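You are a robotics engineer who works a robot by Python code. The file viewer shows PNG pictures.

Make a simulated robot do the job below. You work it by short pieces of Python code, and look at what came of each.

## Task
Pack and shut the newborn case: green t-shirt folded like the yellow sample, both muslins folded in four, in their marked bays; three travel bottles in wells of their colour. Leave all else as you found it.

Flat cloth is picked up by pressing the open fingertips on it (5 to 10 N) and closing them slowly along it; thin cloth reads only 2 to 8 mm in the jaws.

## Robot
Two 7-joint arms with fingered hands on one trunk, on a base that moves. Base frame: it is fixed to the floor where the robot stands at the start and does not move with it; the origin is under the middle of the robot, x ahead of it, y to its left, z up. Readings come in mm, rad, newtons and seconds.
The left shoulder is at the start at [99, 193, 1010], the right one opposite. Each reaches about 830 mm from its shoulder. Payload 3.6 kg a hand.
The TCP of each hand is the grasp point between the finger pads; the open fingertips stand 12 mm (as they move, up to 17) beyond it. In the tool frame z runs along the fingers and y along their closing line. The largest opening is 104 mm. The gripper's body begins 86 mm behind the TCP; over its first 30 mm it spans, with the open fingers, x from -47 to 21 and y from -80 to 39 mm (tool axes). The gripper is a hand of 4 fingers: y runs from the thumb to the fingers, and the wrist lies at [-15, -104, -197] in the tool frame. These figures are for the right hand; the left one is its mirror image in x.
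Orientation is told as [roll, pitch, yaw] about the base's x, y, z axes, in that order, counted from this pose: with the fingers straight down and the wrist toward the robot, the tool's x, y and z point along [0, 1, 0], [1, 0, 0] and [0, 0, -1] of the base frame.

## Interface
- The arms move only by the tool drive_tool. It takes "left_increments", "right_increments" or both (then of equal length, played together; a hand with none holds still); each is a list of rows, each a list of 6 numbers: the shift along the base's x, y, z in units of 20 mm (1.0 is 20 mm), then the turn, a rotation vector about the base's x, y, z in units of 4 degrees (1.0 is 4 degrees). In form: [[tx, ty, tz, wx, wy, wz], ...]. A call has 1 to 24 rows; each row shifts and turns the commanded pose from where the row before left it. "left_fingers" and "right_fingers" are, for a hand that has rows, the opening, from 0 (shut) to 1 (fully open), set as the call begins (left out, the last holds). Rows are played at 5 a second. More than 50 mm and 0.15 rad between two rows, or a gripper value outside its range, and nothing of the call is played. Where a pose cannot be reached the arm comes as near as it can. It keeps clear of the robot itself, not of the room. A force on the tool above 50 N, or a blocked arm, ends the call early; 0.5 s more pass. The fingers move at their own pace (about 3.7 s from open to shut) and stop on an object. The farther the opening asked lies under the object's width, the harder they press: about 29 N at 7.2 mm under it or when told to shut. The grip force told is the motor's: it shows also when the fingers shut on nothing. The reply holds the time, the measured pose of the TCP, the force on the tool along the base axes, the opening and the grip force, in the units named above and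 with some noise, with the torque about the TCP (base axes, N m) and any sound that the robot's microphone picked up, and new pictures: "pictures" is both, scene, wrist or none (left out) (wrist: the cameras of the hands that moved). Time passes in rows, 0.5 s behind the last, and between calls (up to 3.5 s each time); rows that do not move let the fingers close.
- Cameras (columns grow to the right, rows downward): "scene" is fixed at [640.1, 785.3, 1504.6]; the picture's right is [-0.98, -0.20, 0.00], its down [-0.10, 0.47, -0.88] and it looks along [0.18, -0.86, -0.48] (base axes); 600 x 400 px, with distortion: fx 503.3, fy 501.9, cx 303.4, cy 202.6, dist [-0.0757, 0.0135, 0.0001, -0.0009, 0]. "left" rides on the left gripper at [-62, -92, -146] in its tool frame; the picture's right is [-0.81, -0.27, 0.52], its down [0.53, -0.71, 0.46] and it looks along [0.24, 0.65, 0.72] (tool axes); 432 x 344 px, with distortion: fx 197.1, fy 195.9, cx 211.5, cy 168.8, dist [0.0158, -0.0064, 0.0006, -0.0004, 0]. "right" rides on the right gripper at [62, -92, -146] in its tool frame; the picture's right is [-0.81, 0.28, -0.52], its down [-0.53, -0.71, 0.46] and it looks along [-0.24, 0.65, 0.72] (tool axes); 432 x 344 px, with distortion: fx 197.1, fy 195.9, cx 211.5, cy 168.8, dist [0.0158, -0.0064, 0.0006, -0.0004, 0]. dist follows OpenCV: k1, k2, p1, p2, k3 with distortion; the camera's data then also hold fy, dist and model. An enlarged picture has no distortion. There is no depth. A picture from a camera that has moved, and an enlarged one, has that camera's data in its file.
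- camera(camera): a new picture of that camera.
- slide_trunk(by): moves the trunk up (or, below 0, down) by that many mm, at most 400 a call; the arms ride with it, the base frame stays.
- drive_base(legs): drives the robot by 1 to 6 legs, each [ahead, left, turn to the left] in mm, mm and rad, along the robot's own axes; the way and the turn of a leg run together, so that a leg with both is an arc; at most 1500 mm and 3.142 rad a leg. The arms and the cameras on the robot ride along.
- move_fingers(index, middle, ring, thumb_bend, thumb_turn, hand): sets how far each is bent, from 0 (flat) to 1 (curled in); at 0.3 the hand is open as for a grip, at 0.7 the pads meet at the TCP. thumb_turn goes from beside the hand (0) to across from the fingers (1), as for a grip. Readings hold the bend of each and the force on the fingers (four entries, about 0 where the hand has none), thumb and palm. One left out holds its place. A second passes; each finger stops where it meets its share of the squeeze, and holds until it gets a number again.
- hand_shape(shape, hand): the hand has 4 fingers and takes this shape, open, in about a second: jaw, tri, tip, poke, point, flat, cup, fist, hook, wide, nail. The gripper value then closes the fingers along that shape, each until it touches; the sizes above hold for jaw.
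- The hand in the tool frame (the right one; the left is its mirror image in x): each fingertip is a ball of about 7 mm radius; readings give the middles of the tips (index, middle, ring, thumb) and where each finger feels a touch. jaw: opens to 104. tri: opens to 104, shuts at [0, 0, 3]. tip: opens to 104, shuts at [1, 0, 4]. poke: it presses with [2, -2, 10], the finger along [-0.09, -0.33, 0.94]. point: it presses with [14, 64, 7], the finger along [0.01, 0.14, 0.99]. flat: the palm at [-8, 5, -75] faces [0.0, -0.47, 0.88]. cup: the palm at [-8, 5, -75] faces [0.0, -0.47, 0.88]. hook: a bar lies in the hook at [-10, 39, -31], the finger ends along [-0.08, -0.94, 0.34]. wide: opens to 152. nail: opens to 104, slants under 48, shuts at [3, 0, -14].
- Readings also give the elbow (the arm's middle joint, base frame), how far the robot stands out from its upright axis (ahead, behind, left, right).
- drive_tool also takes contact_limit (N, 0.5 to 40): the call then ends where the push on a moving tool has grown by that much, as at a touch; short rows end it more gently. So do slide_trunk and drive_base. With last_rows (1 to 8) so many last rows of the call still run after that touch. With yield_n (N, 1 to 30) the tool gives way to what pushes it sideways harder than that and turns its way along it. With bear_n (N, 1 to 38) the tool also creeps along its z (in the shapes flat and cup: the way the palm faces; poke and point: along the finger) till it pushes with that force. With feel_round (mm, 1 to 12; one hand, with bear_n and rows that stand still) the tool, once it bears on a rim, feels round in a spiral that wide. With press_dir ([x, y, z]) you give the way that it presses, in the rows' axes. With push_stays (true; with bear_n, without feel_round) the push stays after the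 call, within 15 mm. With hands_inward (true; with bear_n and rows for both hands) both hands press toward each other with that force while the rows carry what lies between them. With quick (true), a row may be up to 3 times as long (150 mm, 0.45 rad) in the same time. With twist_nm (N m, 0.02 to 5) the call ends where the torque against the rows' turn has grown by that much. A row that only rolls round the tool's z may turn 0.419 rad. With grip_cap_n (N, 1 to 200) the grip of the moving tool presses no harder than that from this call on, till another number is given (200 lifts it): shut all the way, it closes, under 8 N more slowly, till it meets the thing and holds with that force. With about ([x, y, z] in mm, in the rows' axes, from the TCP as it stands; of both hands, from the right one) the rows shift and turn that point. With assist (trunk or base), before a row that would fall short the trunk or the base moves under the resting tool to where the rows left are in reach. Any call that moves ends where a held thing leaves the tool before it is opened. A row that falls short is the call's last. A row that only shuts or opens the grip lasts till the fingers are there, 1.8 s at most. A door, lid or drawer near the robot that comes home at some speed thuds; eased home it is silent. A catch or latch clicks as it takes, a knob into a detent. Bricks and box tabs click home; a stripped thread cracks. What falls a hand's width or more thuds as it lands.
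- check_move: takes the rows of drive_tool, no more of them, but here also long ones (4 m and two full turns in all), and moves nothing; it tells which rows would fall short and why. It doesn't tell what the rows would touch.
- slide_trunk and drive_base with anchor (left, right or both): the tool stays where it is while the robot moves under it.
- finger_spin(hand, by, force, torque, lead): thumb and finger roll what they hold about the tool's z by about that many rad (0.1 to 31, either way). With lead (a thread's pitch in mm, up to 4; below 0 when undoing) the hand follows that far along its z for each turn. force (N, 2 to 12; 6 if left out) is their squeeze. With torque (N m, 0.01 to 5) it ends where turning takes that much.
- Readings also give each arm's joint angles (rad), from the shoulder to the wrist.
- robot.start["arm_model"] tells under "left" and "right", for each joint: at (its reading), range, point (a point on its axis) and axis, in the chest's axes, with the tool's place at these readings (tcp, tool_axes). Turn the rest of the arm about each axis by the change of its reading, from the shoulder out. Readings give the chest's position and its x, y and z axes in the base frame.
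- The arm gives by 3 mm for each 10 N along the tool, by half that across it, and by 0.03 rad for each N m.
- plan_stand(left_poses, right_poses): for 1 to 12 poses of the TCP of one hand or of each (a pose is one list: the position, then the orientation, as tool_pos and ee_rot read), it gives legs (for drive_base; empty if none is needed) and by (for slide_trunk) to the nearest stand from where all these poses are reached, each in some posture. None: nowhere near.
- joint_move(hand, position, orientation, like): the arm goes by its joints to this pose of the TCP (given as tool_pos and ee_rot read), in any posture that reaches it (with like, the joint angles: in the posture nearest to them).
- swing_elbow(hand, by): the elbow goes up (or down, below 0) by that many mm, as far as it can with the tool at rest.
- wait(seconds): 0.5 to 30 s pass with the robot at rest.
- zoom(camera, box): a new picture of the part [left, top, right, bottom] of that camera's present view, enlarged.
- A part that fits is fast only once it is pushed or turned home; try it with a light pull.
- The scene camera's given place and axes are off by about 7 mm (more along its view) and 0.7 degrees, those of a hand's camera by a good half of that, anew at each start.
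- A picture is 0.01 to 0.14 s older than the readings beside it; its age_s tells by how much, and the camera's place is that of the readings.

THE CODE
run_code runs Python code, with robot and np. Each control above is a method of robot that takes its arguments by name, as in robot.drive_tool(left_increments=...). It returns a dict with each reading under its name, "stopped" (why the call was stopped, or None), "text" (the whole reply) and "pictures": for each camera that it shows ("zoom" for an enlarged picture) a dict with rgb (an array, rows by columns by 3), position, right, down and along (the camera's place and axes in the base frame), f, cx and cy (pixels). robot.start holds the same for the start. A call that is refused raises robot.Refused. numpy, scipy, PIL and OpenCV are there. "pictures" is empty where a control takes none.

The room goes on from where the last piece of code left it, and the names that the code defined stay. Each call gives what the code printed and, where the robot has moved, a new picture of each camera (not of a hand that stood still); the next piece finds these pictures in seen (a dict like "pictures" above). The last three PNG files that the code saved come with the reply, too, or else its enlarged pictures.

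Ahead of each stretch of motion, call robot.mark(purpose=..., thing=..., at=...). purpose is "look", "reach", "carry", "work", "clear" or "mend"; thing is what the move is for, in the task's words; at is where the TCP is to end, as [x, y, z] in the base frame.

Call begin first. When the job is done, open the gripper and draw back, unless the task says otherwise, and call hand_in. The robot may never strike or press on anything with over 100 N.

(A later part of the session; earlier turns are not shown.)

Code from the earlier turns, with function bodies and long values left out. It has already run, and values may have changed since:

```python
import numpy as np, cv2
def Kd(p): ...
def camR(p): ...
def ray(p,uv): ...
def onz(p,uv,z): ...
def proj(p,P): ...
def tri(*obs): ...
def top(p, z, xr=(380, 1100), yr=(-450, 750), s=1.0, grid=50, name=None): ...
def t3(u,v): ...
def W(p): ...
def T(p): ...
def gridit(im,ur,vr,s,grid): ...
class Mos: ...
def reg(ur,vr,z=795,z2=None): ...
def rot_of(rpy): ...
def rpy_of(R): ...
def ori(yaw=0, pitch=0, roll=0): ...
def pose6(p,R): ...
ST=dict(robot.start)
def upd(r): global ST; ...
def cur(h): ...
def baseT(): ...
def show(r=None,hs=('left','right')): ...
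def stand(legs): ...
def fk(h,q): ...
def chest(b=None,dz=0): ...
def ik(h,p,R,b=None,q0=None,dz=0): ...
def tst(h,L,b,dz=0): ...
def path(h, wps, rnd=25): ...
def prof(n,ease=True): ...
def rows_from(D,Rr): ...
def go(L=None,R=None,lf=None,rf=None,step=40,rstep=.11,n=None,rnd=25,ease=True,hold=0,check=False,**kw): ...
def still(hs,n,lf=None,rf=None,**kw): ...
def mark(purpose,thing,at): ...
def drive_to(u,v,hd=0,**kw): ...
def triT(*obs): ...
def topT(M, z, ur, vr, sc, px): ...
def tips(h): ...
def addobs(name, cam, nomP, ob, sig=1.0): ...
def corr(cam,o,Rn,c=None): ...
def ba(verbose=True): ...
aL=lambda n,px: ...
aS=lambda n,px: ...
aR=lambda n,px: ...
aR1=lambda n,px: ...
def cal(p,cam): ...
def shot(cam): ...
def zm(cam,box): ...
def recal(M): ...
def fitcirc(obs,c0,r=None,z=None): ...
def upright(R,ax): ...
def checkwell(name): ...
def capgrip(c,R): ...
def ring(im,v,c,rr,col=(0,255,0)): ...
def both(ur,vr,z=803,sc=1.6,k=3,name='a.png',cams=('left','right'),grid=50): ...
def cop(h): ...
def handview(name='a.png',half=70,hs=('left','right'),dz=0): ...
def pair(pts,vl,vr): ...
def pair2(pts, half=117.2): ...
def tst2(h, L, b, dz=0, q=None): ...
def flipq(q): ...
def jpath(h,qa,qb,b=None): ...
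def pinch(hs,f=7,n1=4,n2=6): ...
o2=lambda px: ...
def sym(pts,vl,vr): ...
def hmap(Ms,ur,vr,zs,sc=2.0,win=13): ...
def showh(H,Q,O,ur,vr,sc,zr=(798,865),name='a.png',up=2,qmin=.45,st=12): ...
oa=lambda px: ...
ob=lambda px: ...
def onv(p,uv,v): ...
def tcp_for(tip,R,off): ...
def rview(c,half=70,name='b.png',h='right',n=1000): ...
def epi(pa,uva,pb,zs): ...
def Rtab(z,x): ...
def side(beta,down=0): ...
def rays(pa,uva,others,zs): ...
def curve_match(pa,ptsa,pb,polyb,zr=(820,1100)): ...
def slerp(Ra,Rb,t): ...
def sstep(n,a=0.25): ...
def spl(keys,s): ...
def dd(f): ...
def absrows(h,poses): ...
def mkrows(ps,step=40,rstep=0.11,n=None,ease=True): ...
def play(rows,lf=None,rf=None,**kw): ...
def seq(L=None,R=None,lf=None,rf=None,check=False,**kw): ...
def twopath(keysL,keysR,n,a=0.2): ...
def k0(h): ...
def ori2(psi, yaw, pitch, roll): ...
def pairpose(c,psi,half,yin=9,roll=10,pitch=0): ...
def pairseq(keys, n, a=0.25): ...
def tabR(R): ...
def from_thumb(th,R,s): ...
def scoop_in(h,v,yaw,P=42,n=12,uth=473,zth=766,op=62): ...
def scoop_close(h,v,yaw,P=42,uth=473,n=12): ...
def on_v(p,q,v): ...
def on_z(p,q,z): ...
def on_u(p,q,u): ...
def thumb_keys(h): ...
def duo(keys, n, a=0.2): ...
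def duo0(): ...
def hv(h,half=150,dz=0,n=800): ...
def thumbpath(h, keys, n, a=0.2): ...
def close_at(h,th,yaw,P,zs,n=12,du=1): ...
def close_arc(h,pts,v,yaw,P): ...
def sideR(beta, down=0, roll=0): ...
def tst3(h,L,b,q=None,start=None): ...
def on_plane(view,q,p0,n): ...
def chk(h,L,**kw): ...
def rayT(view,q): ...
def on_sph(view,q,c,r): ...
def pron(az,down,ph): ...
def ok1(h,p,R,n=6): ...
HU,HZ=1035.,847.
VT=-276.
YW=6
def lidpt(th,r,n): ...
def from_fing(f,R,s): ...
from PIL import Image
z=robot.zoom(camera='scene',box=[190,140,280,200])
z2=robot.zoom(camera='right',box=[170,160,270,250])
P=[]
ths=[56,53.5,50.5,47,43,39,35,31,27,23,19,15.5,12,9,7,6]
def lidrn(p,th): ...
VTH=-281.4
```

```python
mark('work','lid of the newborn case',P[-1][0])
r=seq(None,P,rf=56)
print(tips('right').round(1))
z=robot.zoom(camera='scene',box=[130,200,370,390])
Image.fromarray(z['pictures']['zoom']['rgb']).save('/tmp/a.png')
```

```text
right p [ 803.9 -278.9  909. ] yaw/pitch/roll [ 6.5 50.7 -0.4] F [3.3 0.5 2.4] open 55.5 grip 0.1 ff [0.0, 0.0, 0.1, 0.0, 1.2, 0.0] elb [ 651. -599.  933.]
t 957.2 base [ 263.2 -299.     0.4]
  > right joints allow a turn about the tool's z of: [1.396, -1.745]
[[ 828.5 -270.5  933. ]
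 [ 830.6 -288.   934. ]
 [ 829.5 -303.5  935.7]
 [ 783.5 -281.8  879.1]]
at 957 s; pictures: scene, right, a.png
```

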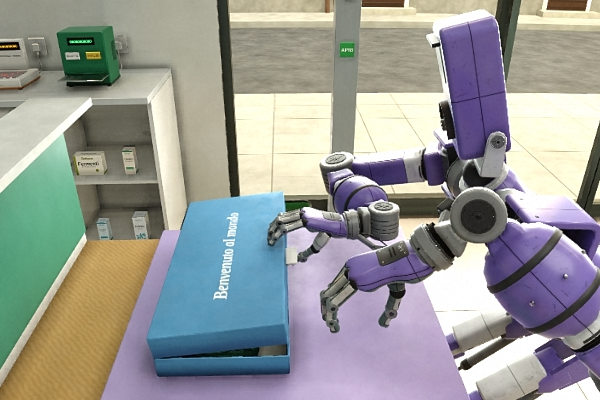

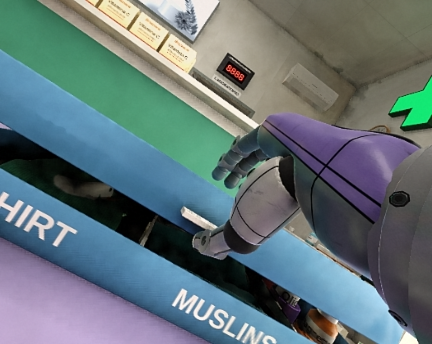

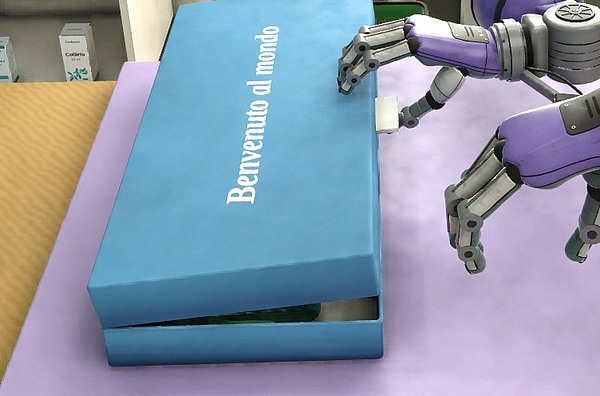

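```python
P=[]
s=35.5
for zt,Pp in [(873,49.8),(867,48.8),(862,47.8),(857.5,47),(853.5,46.4),(850,46),(847,46),(844,46),(841.5,46)]:
    R=ori(YW,Pp); t=np.array([782.5,VTH,zt]); p=from_thumb(t,R,s); P.append((p,R))
    A=tabR(R); print(p.round(1),(p+(s-1.5)*A[:,1]+3.9*A[:,2]).round(1))
if seq(None,P,check=True):
    mark('work','lid of the newborn case',P[-1][0])
    r=seq(None,P,contact_limit=8)
    print(tips('right').round(1))
    z=robot.zoom(camera='scene',box=[130,200,370,390])
    Image.fromarray(z['pictures']['zoom']['rgb']).save('/tmp/a.png')
```

```text
[ 803.2 -279.2  901.9] [ 828.  -276.6  925.3]
[ 803.7 -279.2  895.5] [ 828.9 -276.5  918.5]
[ 804.2 -279.1  890.1] [ 829.8 -276.4  912.7]
[ 804.6 -279.1  885.3] [ 830.5 -276.4  907.5]
[ 804.9 -279.   881.1] [ 831.  -276.3  903. ]
[ 805.1 -279.   877.4] [ 831.4 -276.3  899.2]
[ 805.1 -279.   874.4] [ 831.4 -276.3  896.2]
[ 805.1 -279.   871.4] [ 831.4 -276.3  893.2]
[ 805.1 -279.   868.9] [ 831.4 -276.3  890.7]
right 9 max step 7.2 max rot 0.017
every row is in reach
STOPPED: stopped in row 9 (right hand): the force on the tool changed by as much as was asked; the commanded pose now lies on the row's line, as far along as the tool got
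right p [ 804.  -278.8  876.1] yaw/pitch/roll [ 5.2 47.   0.9] F [-0.4  0.2  3.4] open 58.1 grip 0.1 ff [2.6, 2.3, 0.0, 0.0, 5.0, 0.0] elb [ 645. -600.  918.]
t 959.8 base [ 263.2 -299.     0.4]
  > right joints allow a turn about the tool's z of: [1.396, -1.745]
  > stopped in row 9 (right hand): the force on the tool changed by as much as was asked; the commanded pose now lies on the row's line, as far along as the tool got
[[ 832.2 -269.6  899.4]
 [ 833.2 -288.1  899.9]
 [ 832.  -304.8  902. ]
 [ 781.4 -279.8  847.2]]
at 960 s; pictures: scene, right, a.png
```

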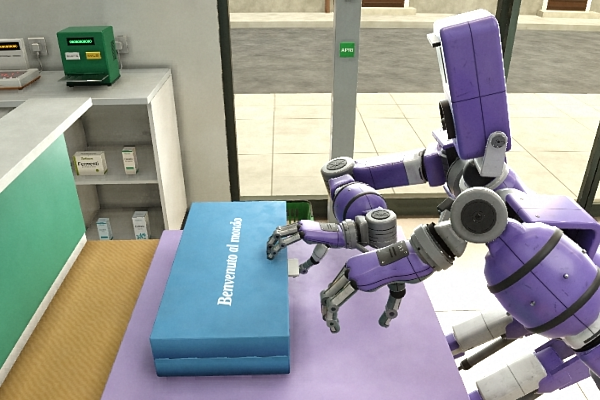

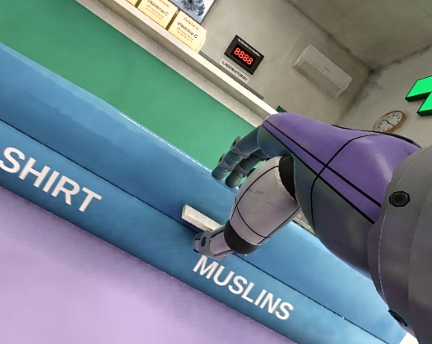

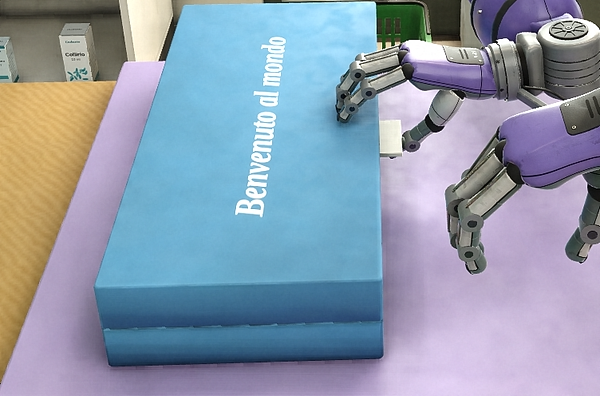

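```python
print({k:v for k,v in ST.items() if 'right' in k and ('touch' in k or 'finger' in k or 'torque' in k)})
print(r['text'])
z=robot.zoom(camera='scene',box=[260,225,350,285])
Image.fromarray(z['pictures']['zoom']['rgb']).resize((900,600),Image.LANCZOS).save('/tmp/a.png')
z2=robot.zoom(camera='right',box=[150,180,270,280])
Image.fromarray(z2['pictures']['zoom']['rgb']).resize((864,720),Image.LANCZOS).save('/tmp/b.png')
z3=robot.zoom(camera='scene',box=[140,320,305,390])
Image.fromarray(z3['pictures']['zoom']['rgb']).resize((1200,510),Image.LANCZOS).save('/tmp/c.png')
```

```text
{'right_finger forces': [2.6, 2.3, 0.0, 0.0, 5.0, 0.0], 'right_fingertips': [[6.6, 36.7, 5.3], [-11.9, 36.6, 4.2], [-28.4, 36.3, 0.5], [1.0, -36.6, 3.2]], 'right_touch': [[6.1, 32.1, 8.2], [-15.0, 34.2, 9.9], None, [-0.1, -34.2, -11.9]]}
t: 959.8
left_tool_pos: [662.8, 230.7, 1020.3]
left_ee_rot: [-0.002, -0.178, 0.248]
left_ft_force: [0.0, 0.0, -0.4]
left_moment: [0.0, -0.03, 0.01]
left_opening: 58.9
left_grasp_force: 0.1
left_shape: jaw
left_bend: [0.47, 0.47, 0.47, 0.48, 1.0]
left_finger forces: [0.0, 0.0, 0.0, 0.1, 0.0, 0.0]
left_fingertips: [[-5.5, 36.2, 3.9], [10.8, 37.4, 4.1], [26.9, 37.2, -0.1], [0.2, -38.5, 2.6]]
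left_joint angles: [2.281, 1.632, -0.904, 2.19, 1.555, -1.463, 0.569]
left_elbow: [303.0, 289.0, 1029.0]
right_tool_pos: [848.0, -71.6, 876.1]
right_ee_rot: [0.016, -0.82, 0.34]
right_ft_force: [-0.4, 0.1, 3.4]
right_moment: [-0.2, 0.21, -0.03]
right_opening: 58.1
right_grasp_force: 0.1
right_shape: jaw
right_bend: [0.48, 0.48, 0.48, 0.48, 1.0]
right_finger forces: [2.6, 2.3, 0.0, 0.0, 5.0, 0.0]
right_fingertips: [[6.6, 36.7, 5.3], [-11.9, 36.6, 4.2], [-28.4, 36.3, 0.5], [1.0, -36.6, 3.2]]
right_touch: [[6.1, 32.1, 8.2], [-15.0, 34.2, 9.9], -, [-0.1, -34.2, -11.9]]
right_joint angles: [1.902, 0.45, -1.576, 2.311, -0.222, -1.758, 1.511]
right_elbow: [773.0, -422.0, 918.0]
right joints allow a turn about the tool's z of: [1.396, -1.745]
trunk travel left (down, up): [-238.0, 298.0]
robot x, y, heading: [328.9, -224.7, 0.256]
stands out: [580.0, 290.0, 570.0, 360.0]
chest position: [411.9, -204.5, 1022.7]
chest axes: [[0.7692, 0.2007, -0.6067], [-0.2524, 0.9676, 0.0001], [0.5871, 0.1531, 0.7949]]
stopped in row 9 (right hand): the force on the tool changed by as much as was asked; the commanded pose now lies on the row's line, as far along as the tool got
at 960 s; pictures: a.png, b.png, c.png
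```

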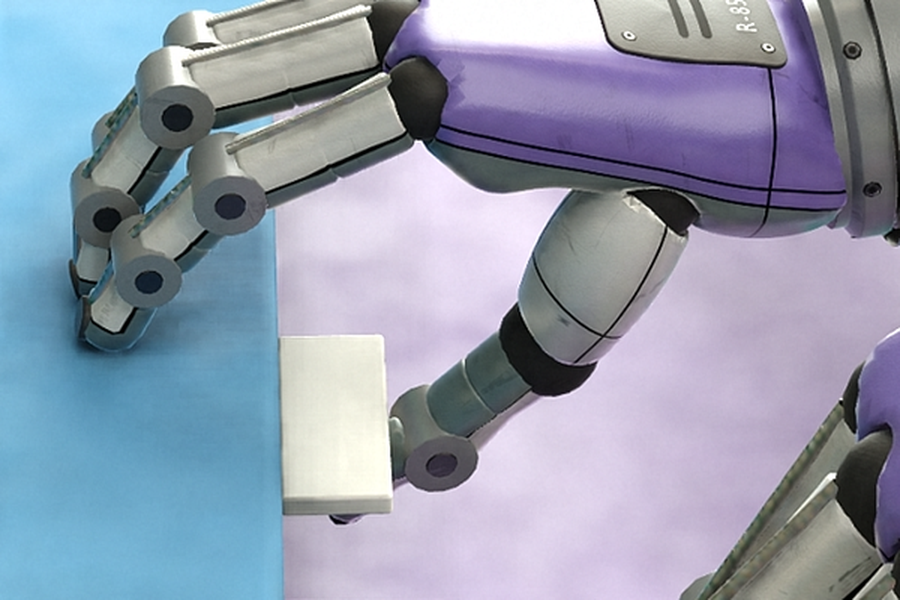

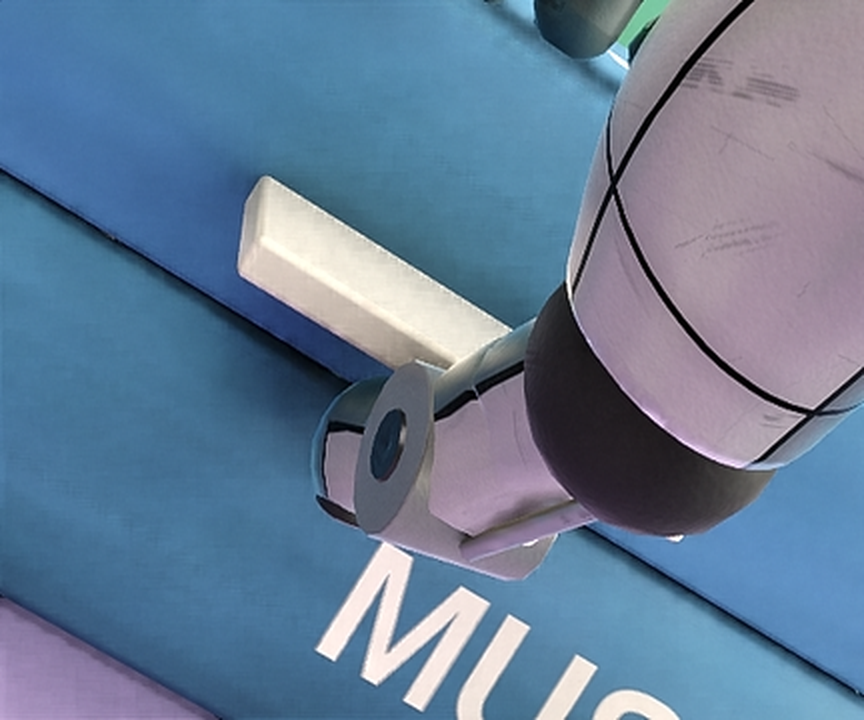

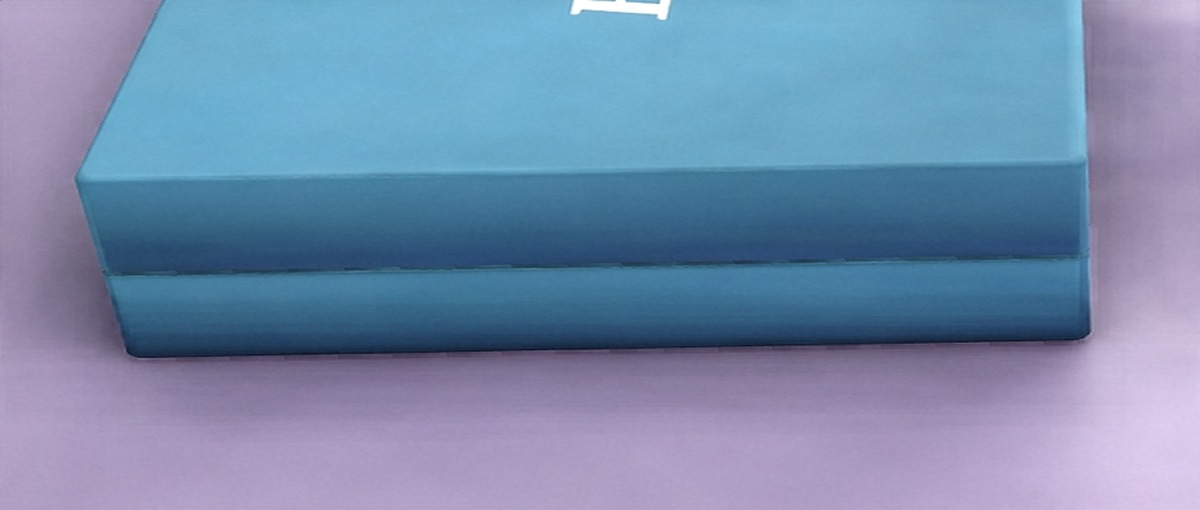

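```python
p,R=cur('right')
R=ori(YW,46.5)
P=[(p+np.array(d),R) for d in [(-1,0,-1),(-2.5,0,-2.5),(-4,0,-4),(-4.5,0,-6),(-4.5,0,-8),(-4.5,0,-10),(-4.5,0,-12),(-4.5,0,-13.5)]]
if seq(None,P,check=True):
    mark('work','lid of the newborn case',P[-1][0])
    r=seq(None,P,rf=70,contact_limit=14)
    print(tips('right').round(1), ST['right_touch'])
    z2=robot.zoom(camera='right',box=[150,180,270,280])
    Image.fromarray(z2['pictures']['zoom']['rgb']).resize((864,720),Image.LANCZOS).save('/tmp/b.png')
    z3=robot.zoom(camera='scene',box=[140,320,305,390])
    Image.fromarray(z3['pictures']['zoom']['rgb']).resize((1200,510),Image.LANCZOS).save('/tmp/c.png')
```

```text
right 8 max step 2.1 max rot 0.014
every row is in reach
right p [ 800.9 -279.4  868.1] yaw/pitch/roll [ 6.  46.9 -0.3] F [ 3.8  0.4 15.6] open 73.0 grip 0.0 ff [5.9, 6.2, 0.3, 0.0, 0.0, 0.0] elb [ 644. -600.  912.]
t 961.9 base [ 263.2 -299.     0.4]
  > right joints allow a turn about the tool's z of: [1.396, -1.745]
[[ 833.8 -269.3  898.8]
 [ 835.6 -287.2  898.4]
 [ 832.5 -304.   899.6]
 [ 773.8 -282.3  834.9]] [[6.2, 42.2, 6.5], [-10.5, 44.1, 8.8], [-28.3, 37.7, 4.4], None]
at 962 s; pictures: scene, right, b.png, c.png
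```

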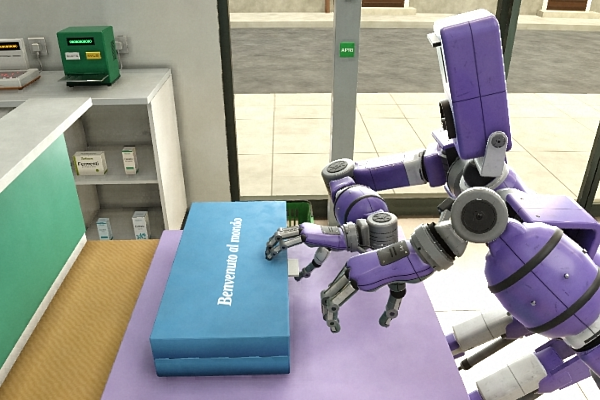

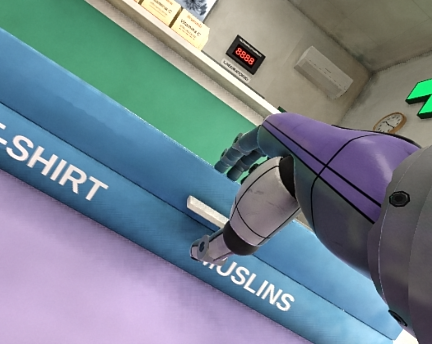

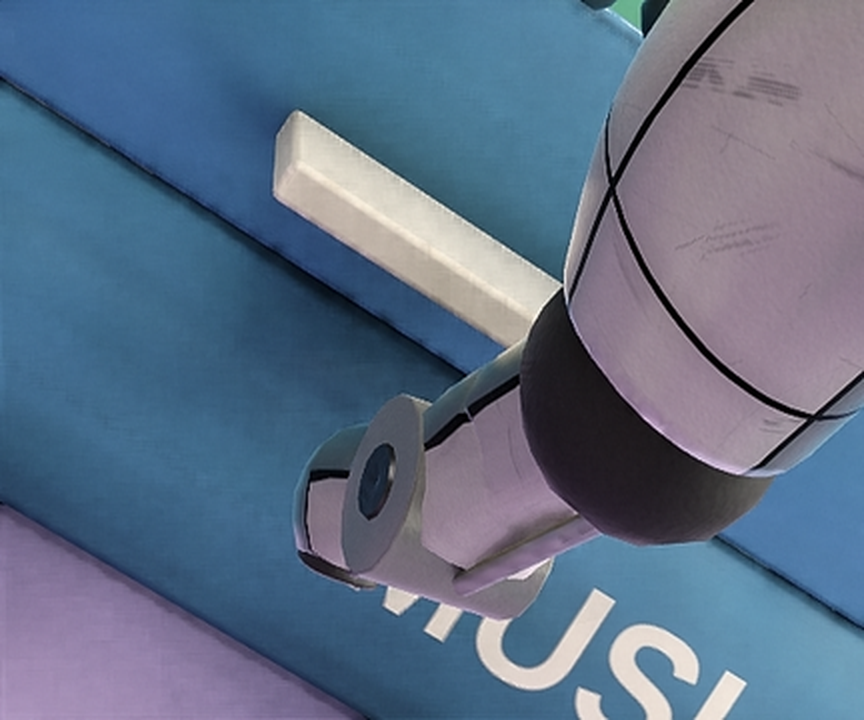

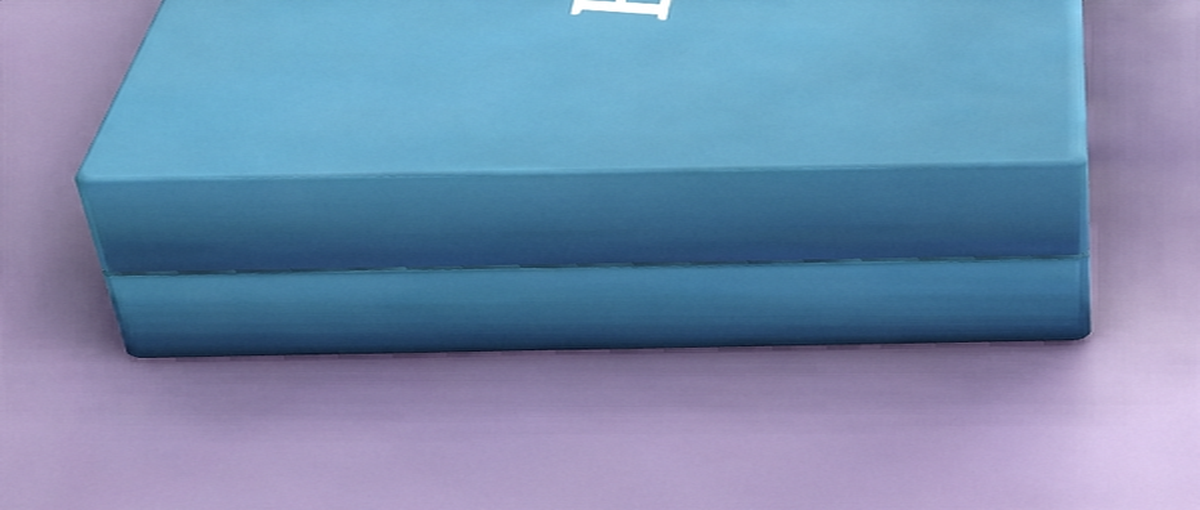

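```python
p,R=cur('right')
keys=[((-1,0,5),46.5),((-7,0,9),46.5),((-18,0,13),46),((-35,-1,22),45),((-55,-4,40),43),((-75,-8,64),40),((-92,-13,90),37),((-104,-17,112),34),((-110,-20,126),32),((-112,-21,131),31)]
P=[(p+np.array(d),ori(YW,Pp)) for d,Pp in keys]
pl,Rl=cur('left')
L=[(pl,Rl)]*len(P)
if seq(L,P,check=True):
    mark('clear','lid of the newborn case',P[-1][0])
    r=seq(L,P,lf=104,rf=104)
    z3=robot.zoom(camera='scene',box=[130,190,330,390])
    Image.fromarray(z3['pictures']['zoom']['rgb']).resize((900,900),Image.LANCZOS).save('/tmp/c.png')
```

```text
left 10 max step 0.0 max rot 0.0
right 10 max step 31.5 max rot 0.052
right hand would fall short: row 6, 7, 8, 9 (row 6: joint 4, 6 at its end (1 is at the shoulder); short by 22.0 mm and 0.035 rad; the last pose is in reach with the trunk moved by 200.0 mm; with assist the robot looks for a place from which the rows are in reach)
at 962 s; pictures: scene
```

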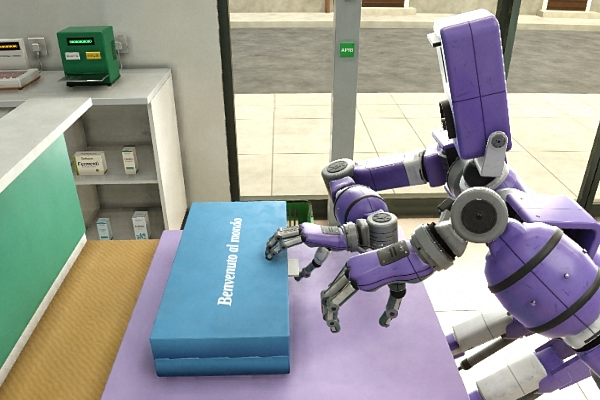

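```python
keys=[((-1,0,5),46.5),((-7,0,9),46.5),((-18,0,14),46),((-32,-2,26),44),((-45,-8,48),40),((-55,-18,76),35),((-62,-30,104),29),((-66,-41,128),24),((-68,-48,143),21),((-69,-50,148),20)]
P=[(p+np.array(d),ori(YW+i*0.8,Pp)) for i,(d,Pp) in enumerate(keys)]
for i,(pp,RR) in enumerate(P):
    A=tabR(RR); s=min(59,43.5+14*0.2*(i+1))
    print(pp.round(0),'thumb',(pp-s*A[:,1]+2.7*A[:,2]).round(0),'finger',(pp+s*A[:,1]+3.9*A[:,2]).round(0))
L=[(pl,Rl)]*len(P)
okk=seq(L,P,check=True)
```

```text
[ 800. -279.  873.] thumb [ 770. -283.  838.] finger [ 834. -276.  904.]
[ 794. -279.  877.] thumb [ 762. -283.  840.] finger [ 830. -275.  910.]
[ 783. -279.  882.] thumb [ 749. -284.  843.] finger [ 821. -274.  917.]
[ 769. -281.  894.] thumb [ 732. -287.  854.] finger [ 811. -275.  929.]
[ 756. -287.  916.] thumb [ 714. -294.  877.] finger [ 802. -280.  950.]
[ 746. -297.  944.] thumb [ 700. -306.  908.] finger [ 796. -289.  975.]
[ 739. -309.  972.] thumb [ 690. -319.  941.] finger [ 791. -299.  997.]
[ 735. -320.  996.] thumb [ 683. -331.  970.] finger [ 789. -309. 1017.]
[ 733. -327. 1011.] thumb [ 680. -339.  987.] finger [ 788. -315. 1029.]
[ 732. -329. 1016.] thumb [ 679. -342.  993.] finger [ 787. -316. 1033.]
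left 10 max step 0.0 max rot 0.0
right 10 max step 31.4 max rot 0.106
every row is in reach
at 962 s; pictures: scene
```

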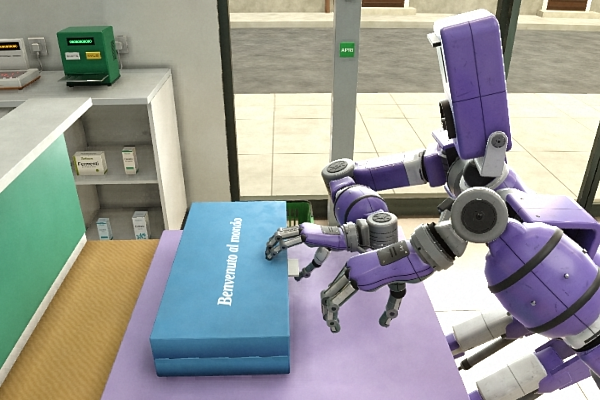

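```python
mark('clear','lid of the newborn case',P[-1][0])
r=seq(L,P,lf=104,rf=104)
z3=robot.zoom(camera='scene',box=[130,190,330,390])
Image.fromarray(z3['pictures']['zoom']['rgb']).resize((900,900),Image.LANCZOS).save('/tmp/c.png')
z4=robot.zoom(camera='scene',box=[140,320,305,390])
Image.fromarray(z4['pictures']['zoom']['rgb']).resize((1200,510),Image.LANCZOS).save('/tmp/b.png')
a=np.hstack([robot.start['pictures']['scene']['rgb'],robot.camera(camera='scene')['pictures']['scene']['rgb']])
Image.fromarray(a).resize((1800,600),Image.LANCZOS).save('/tmp/a.png')
```

```text
left p [ 699.8   59.8 1020.1] yaw/pitch/roll [-0.1 10.2 -0.1] F [ 0.1  0.1 -0.3] open 101.1 grip 0.1 ff [0.0, 0.0, 0.0, 0.0, 0.0, 0.0] elb [ 365.  205. 1029.]
right p [ 731.6 -328.8 1009.6] yaw/pitch/roll [13.6 18.5 -0.1] F [1.8 0.4 1.2] open 95.4 grip 0.0 ff [0.0, 0.1, 0.1, 0.0, 0.0, 0.0] elb [ 633. -647. 1064.]
t 964.6 base [ 263.2 -299.     0.4]
  > left joints allow a turn about the tool's z of: [1.92, -0.698]
  > right joints allow a turn about the tool's z of: [1.571, -4.189]
at 966 s; pictures: scene, right, left, c.png, b.png, a.png
```

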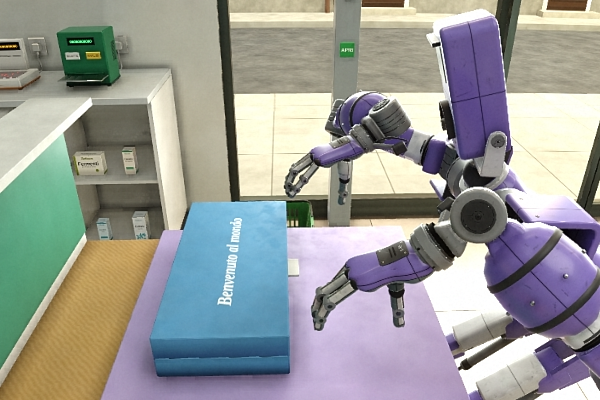

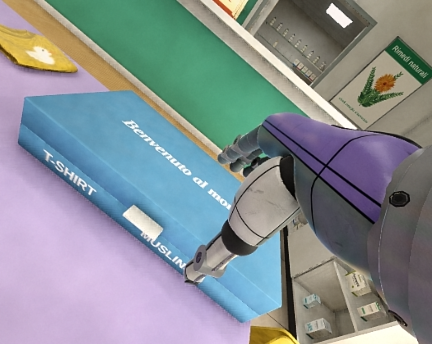

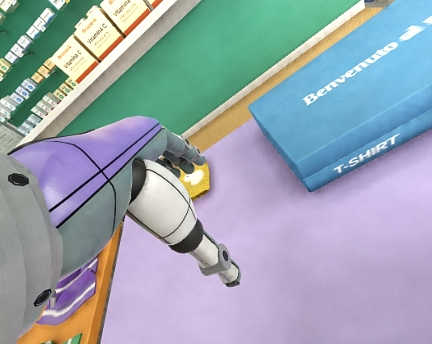

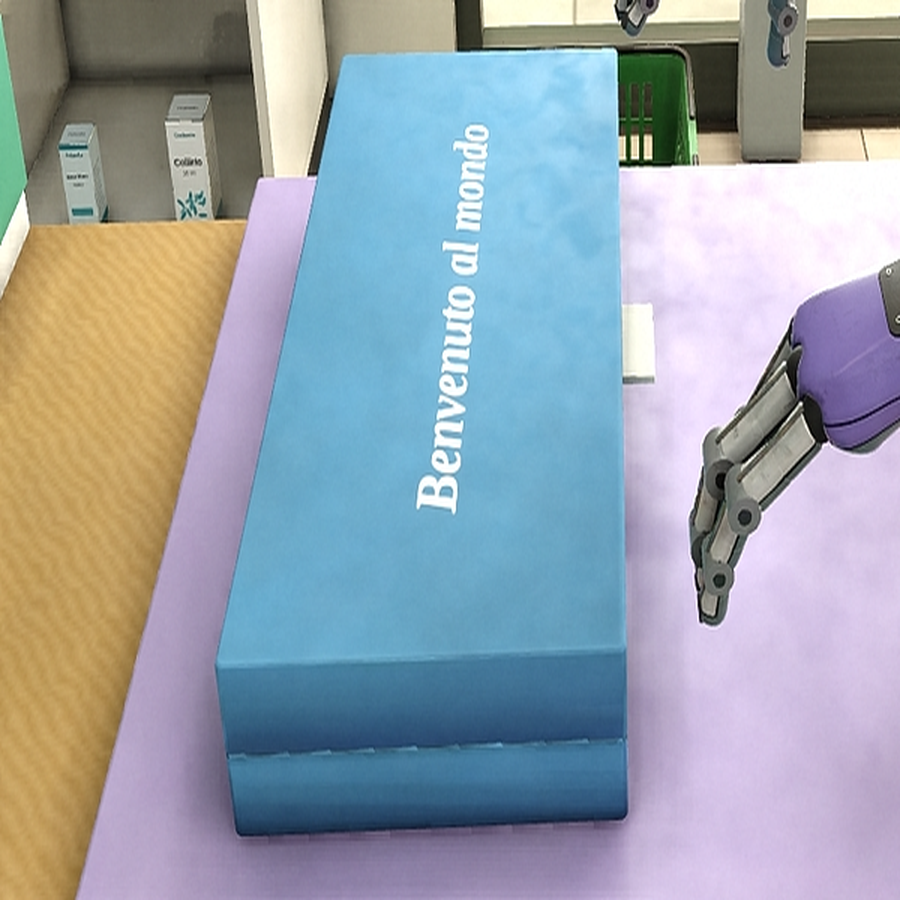

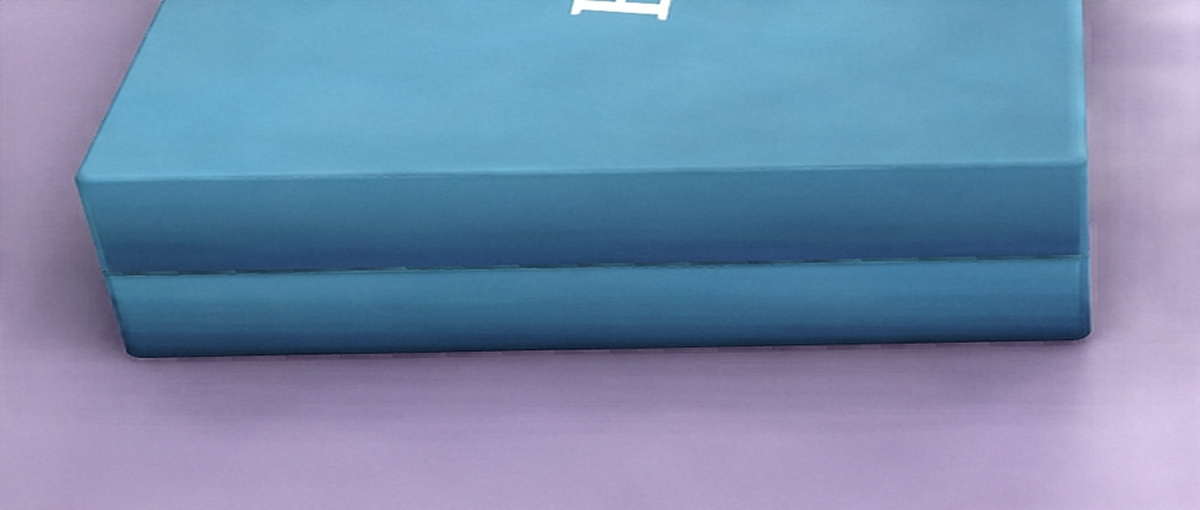

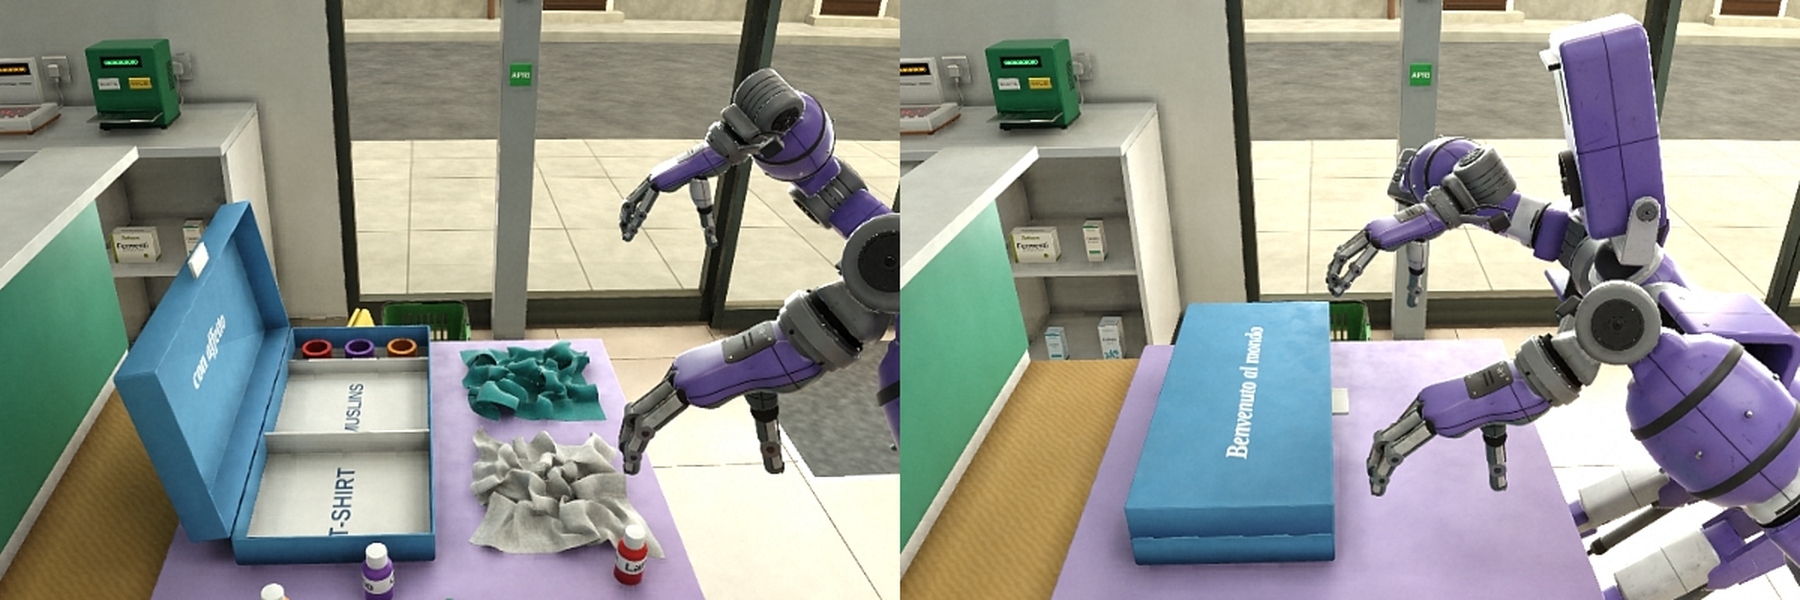

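```python
z=robot.zoom(camera='right',box=[0,60,300,330]); a=z['pictures']['zoom']['rgb']
Image.fromarray(a).resize((a.shape[1]*2,a.shape[0]*2),Image.LANCZOS).save('/tmp/a.png')
z=robot.zoom(camera='left',box=[230,40,432,210]); a=z['pictures']['zoom']['rgb']
Image.fromarray(a).resize((a.shape[1]*2,a.shape[0]*2),Image.LANCZOS).save('/tmp/b.png')
```

```text
at 968 s; pictures: a.png, b.png
```

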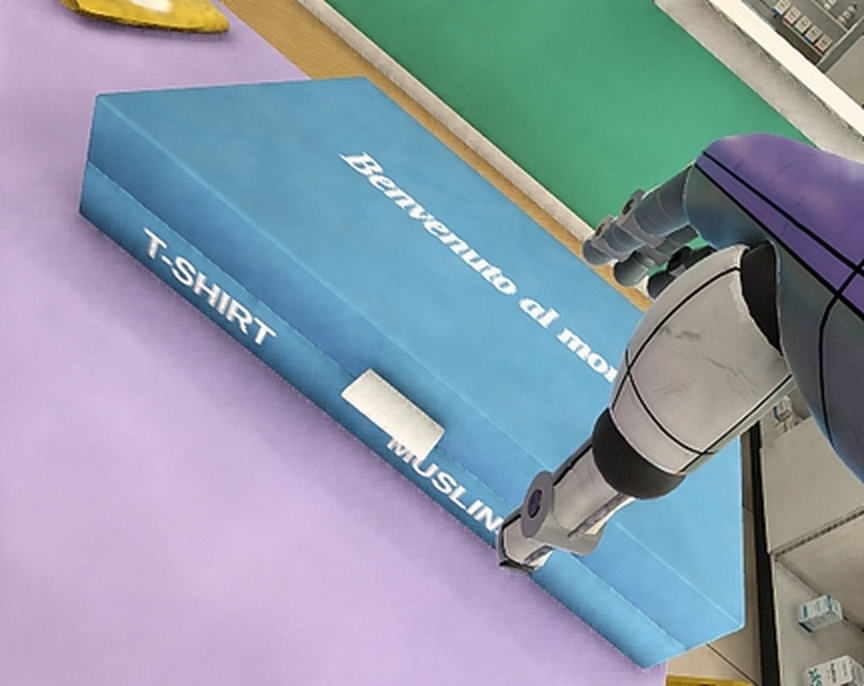

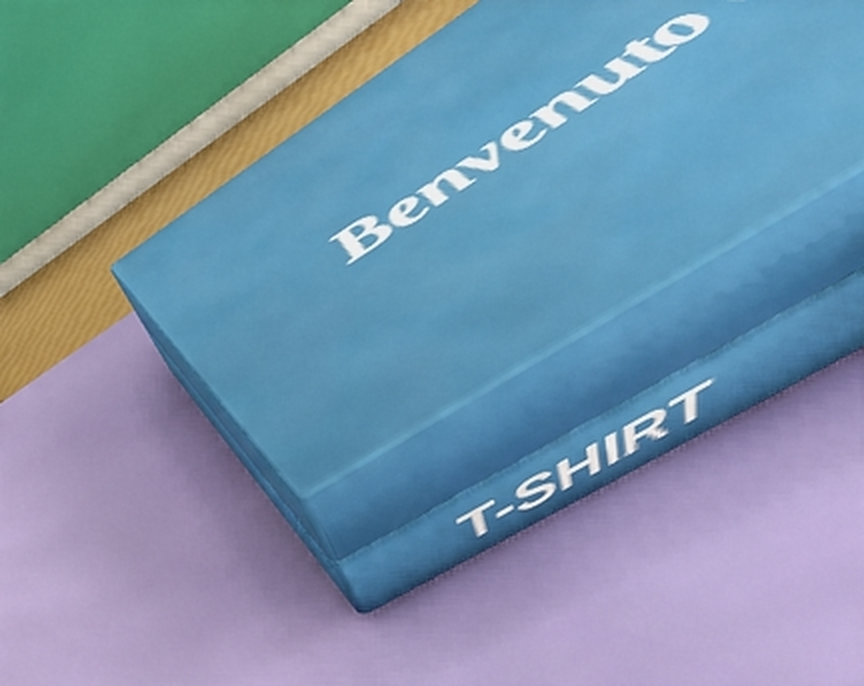

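Request:
hand_in()

```text
Handed in.
```

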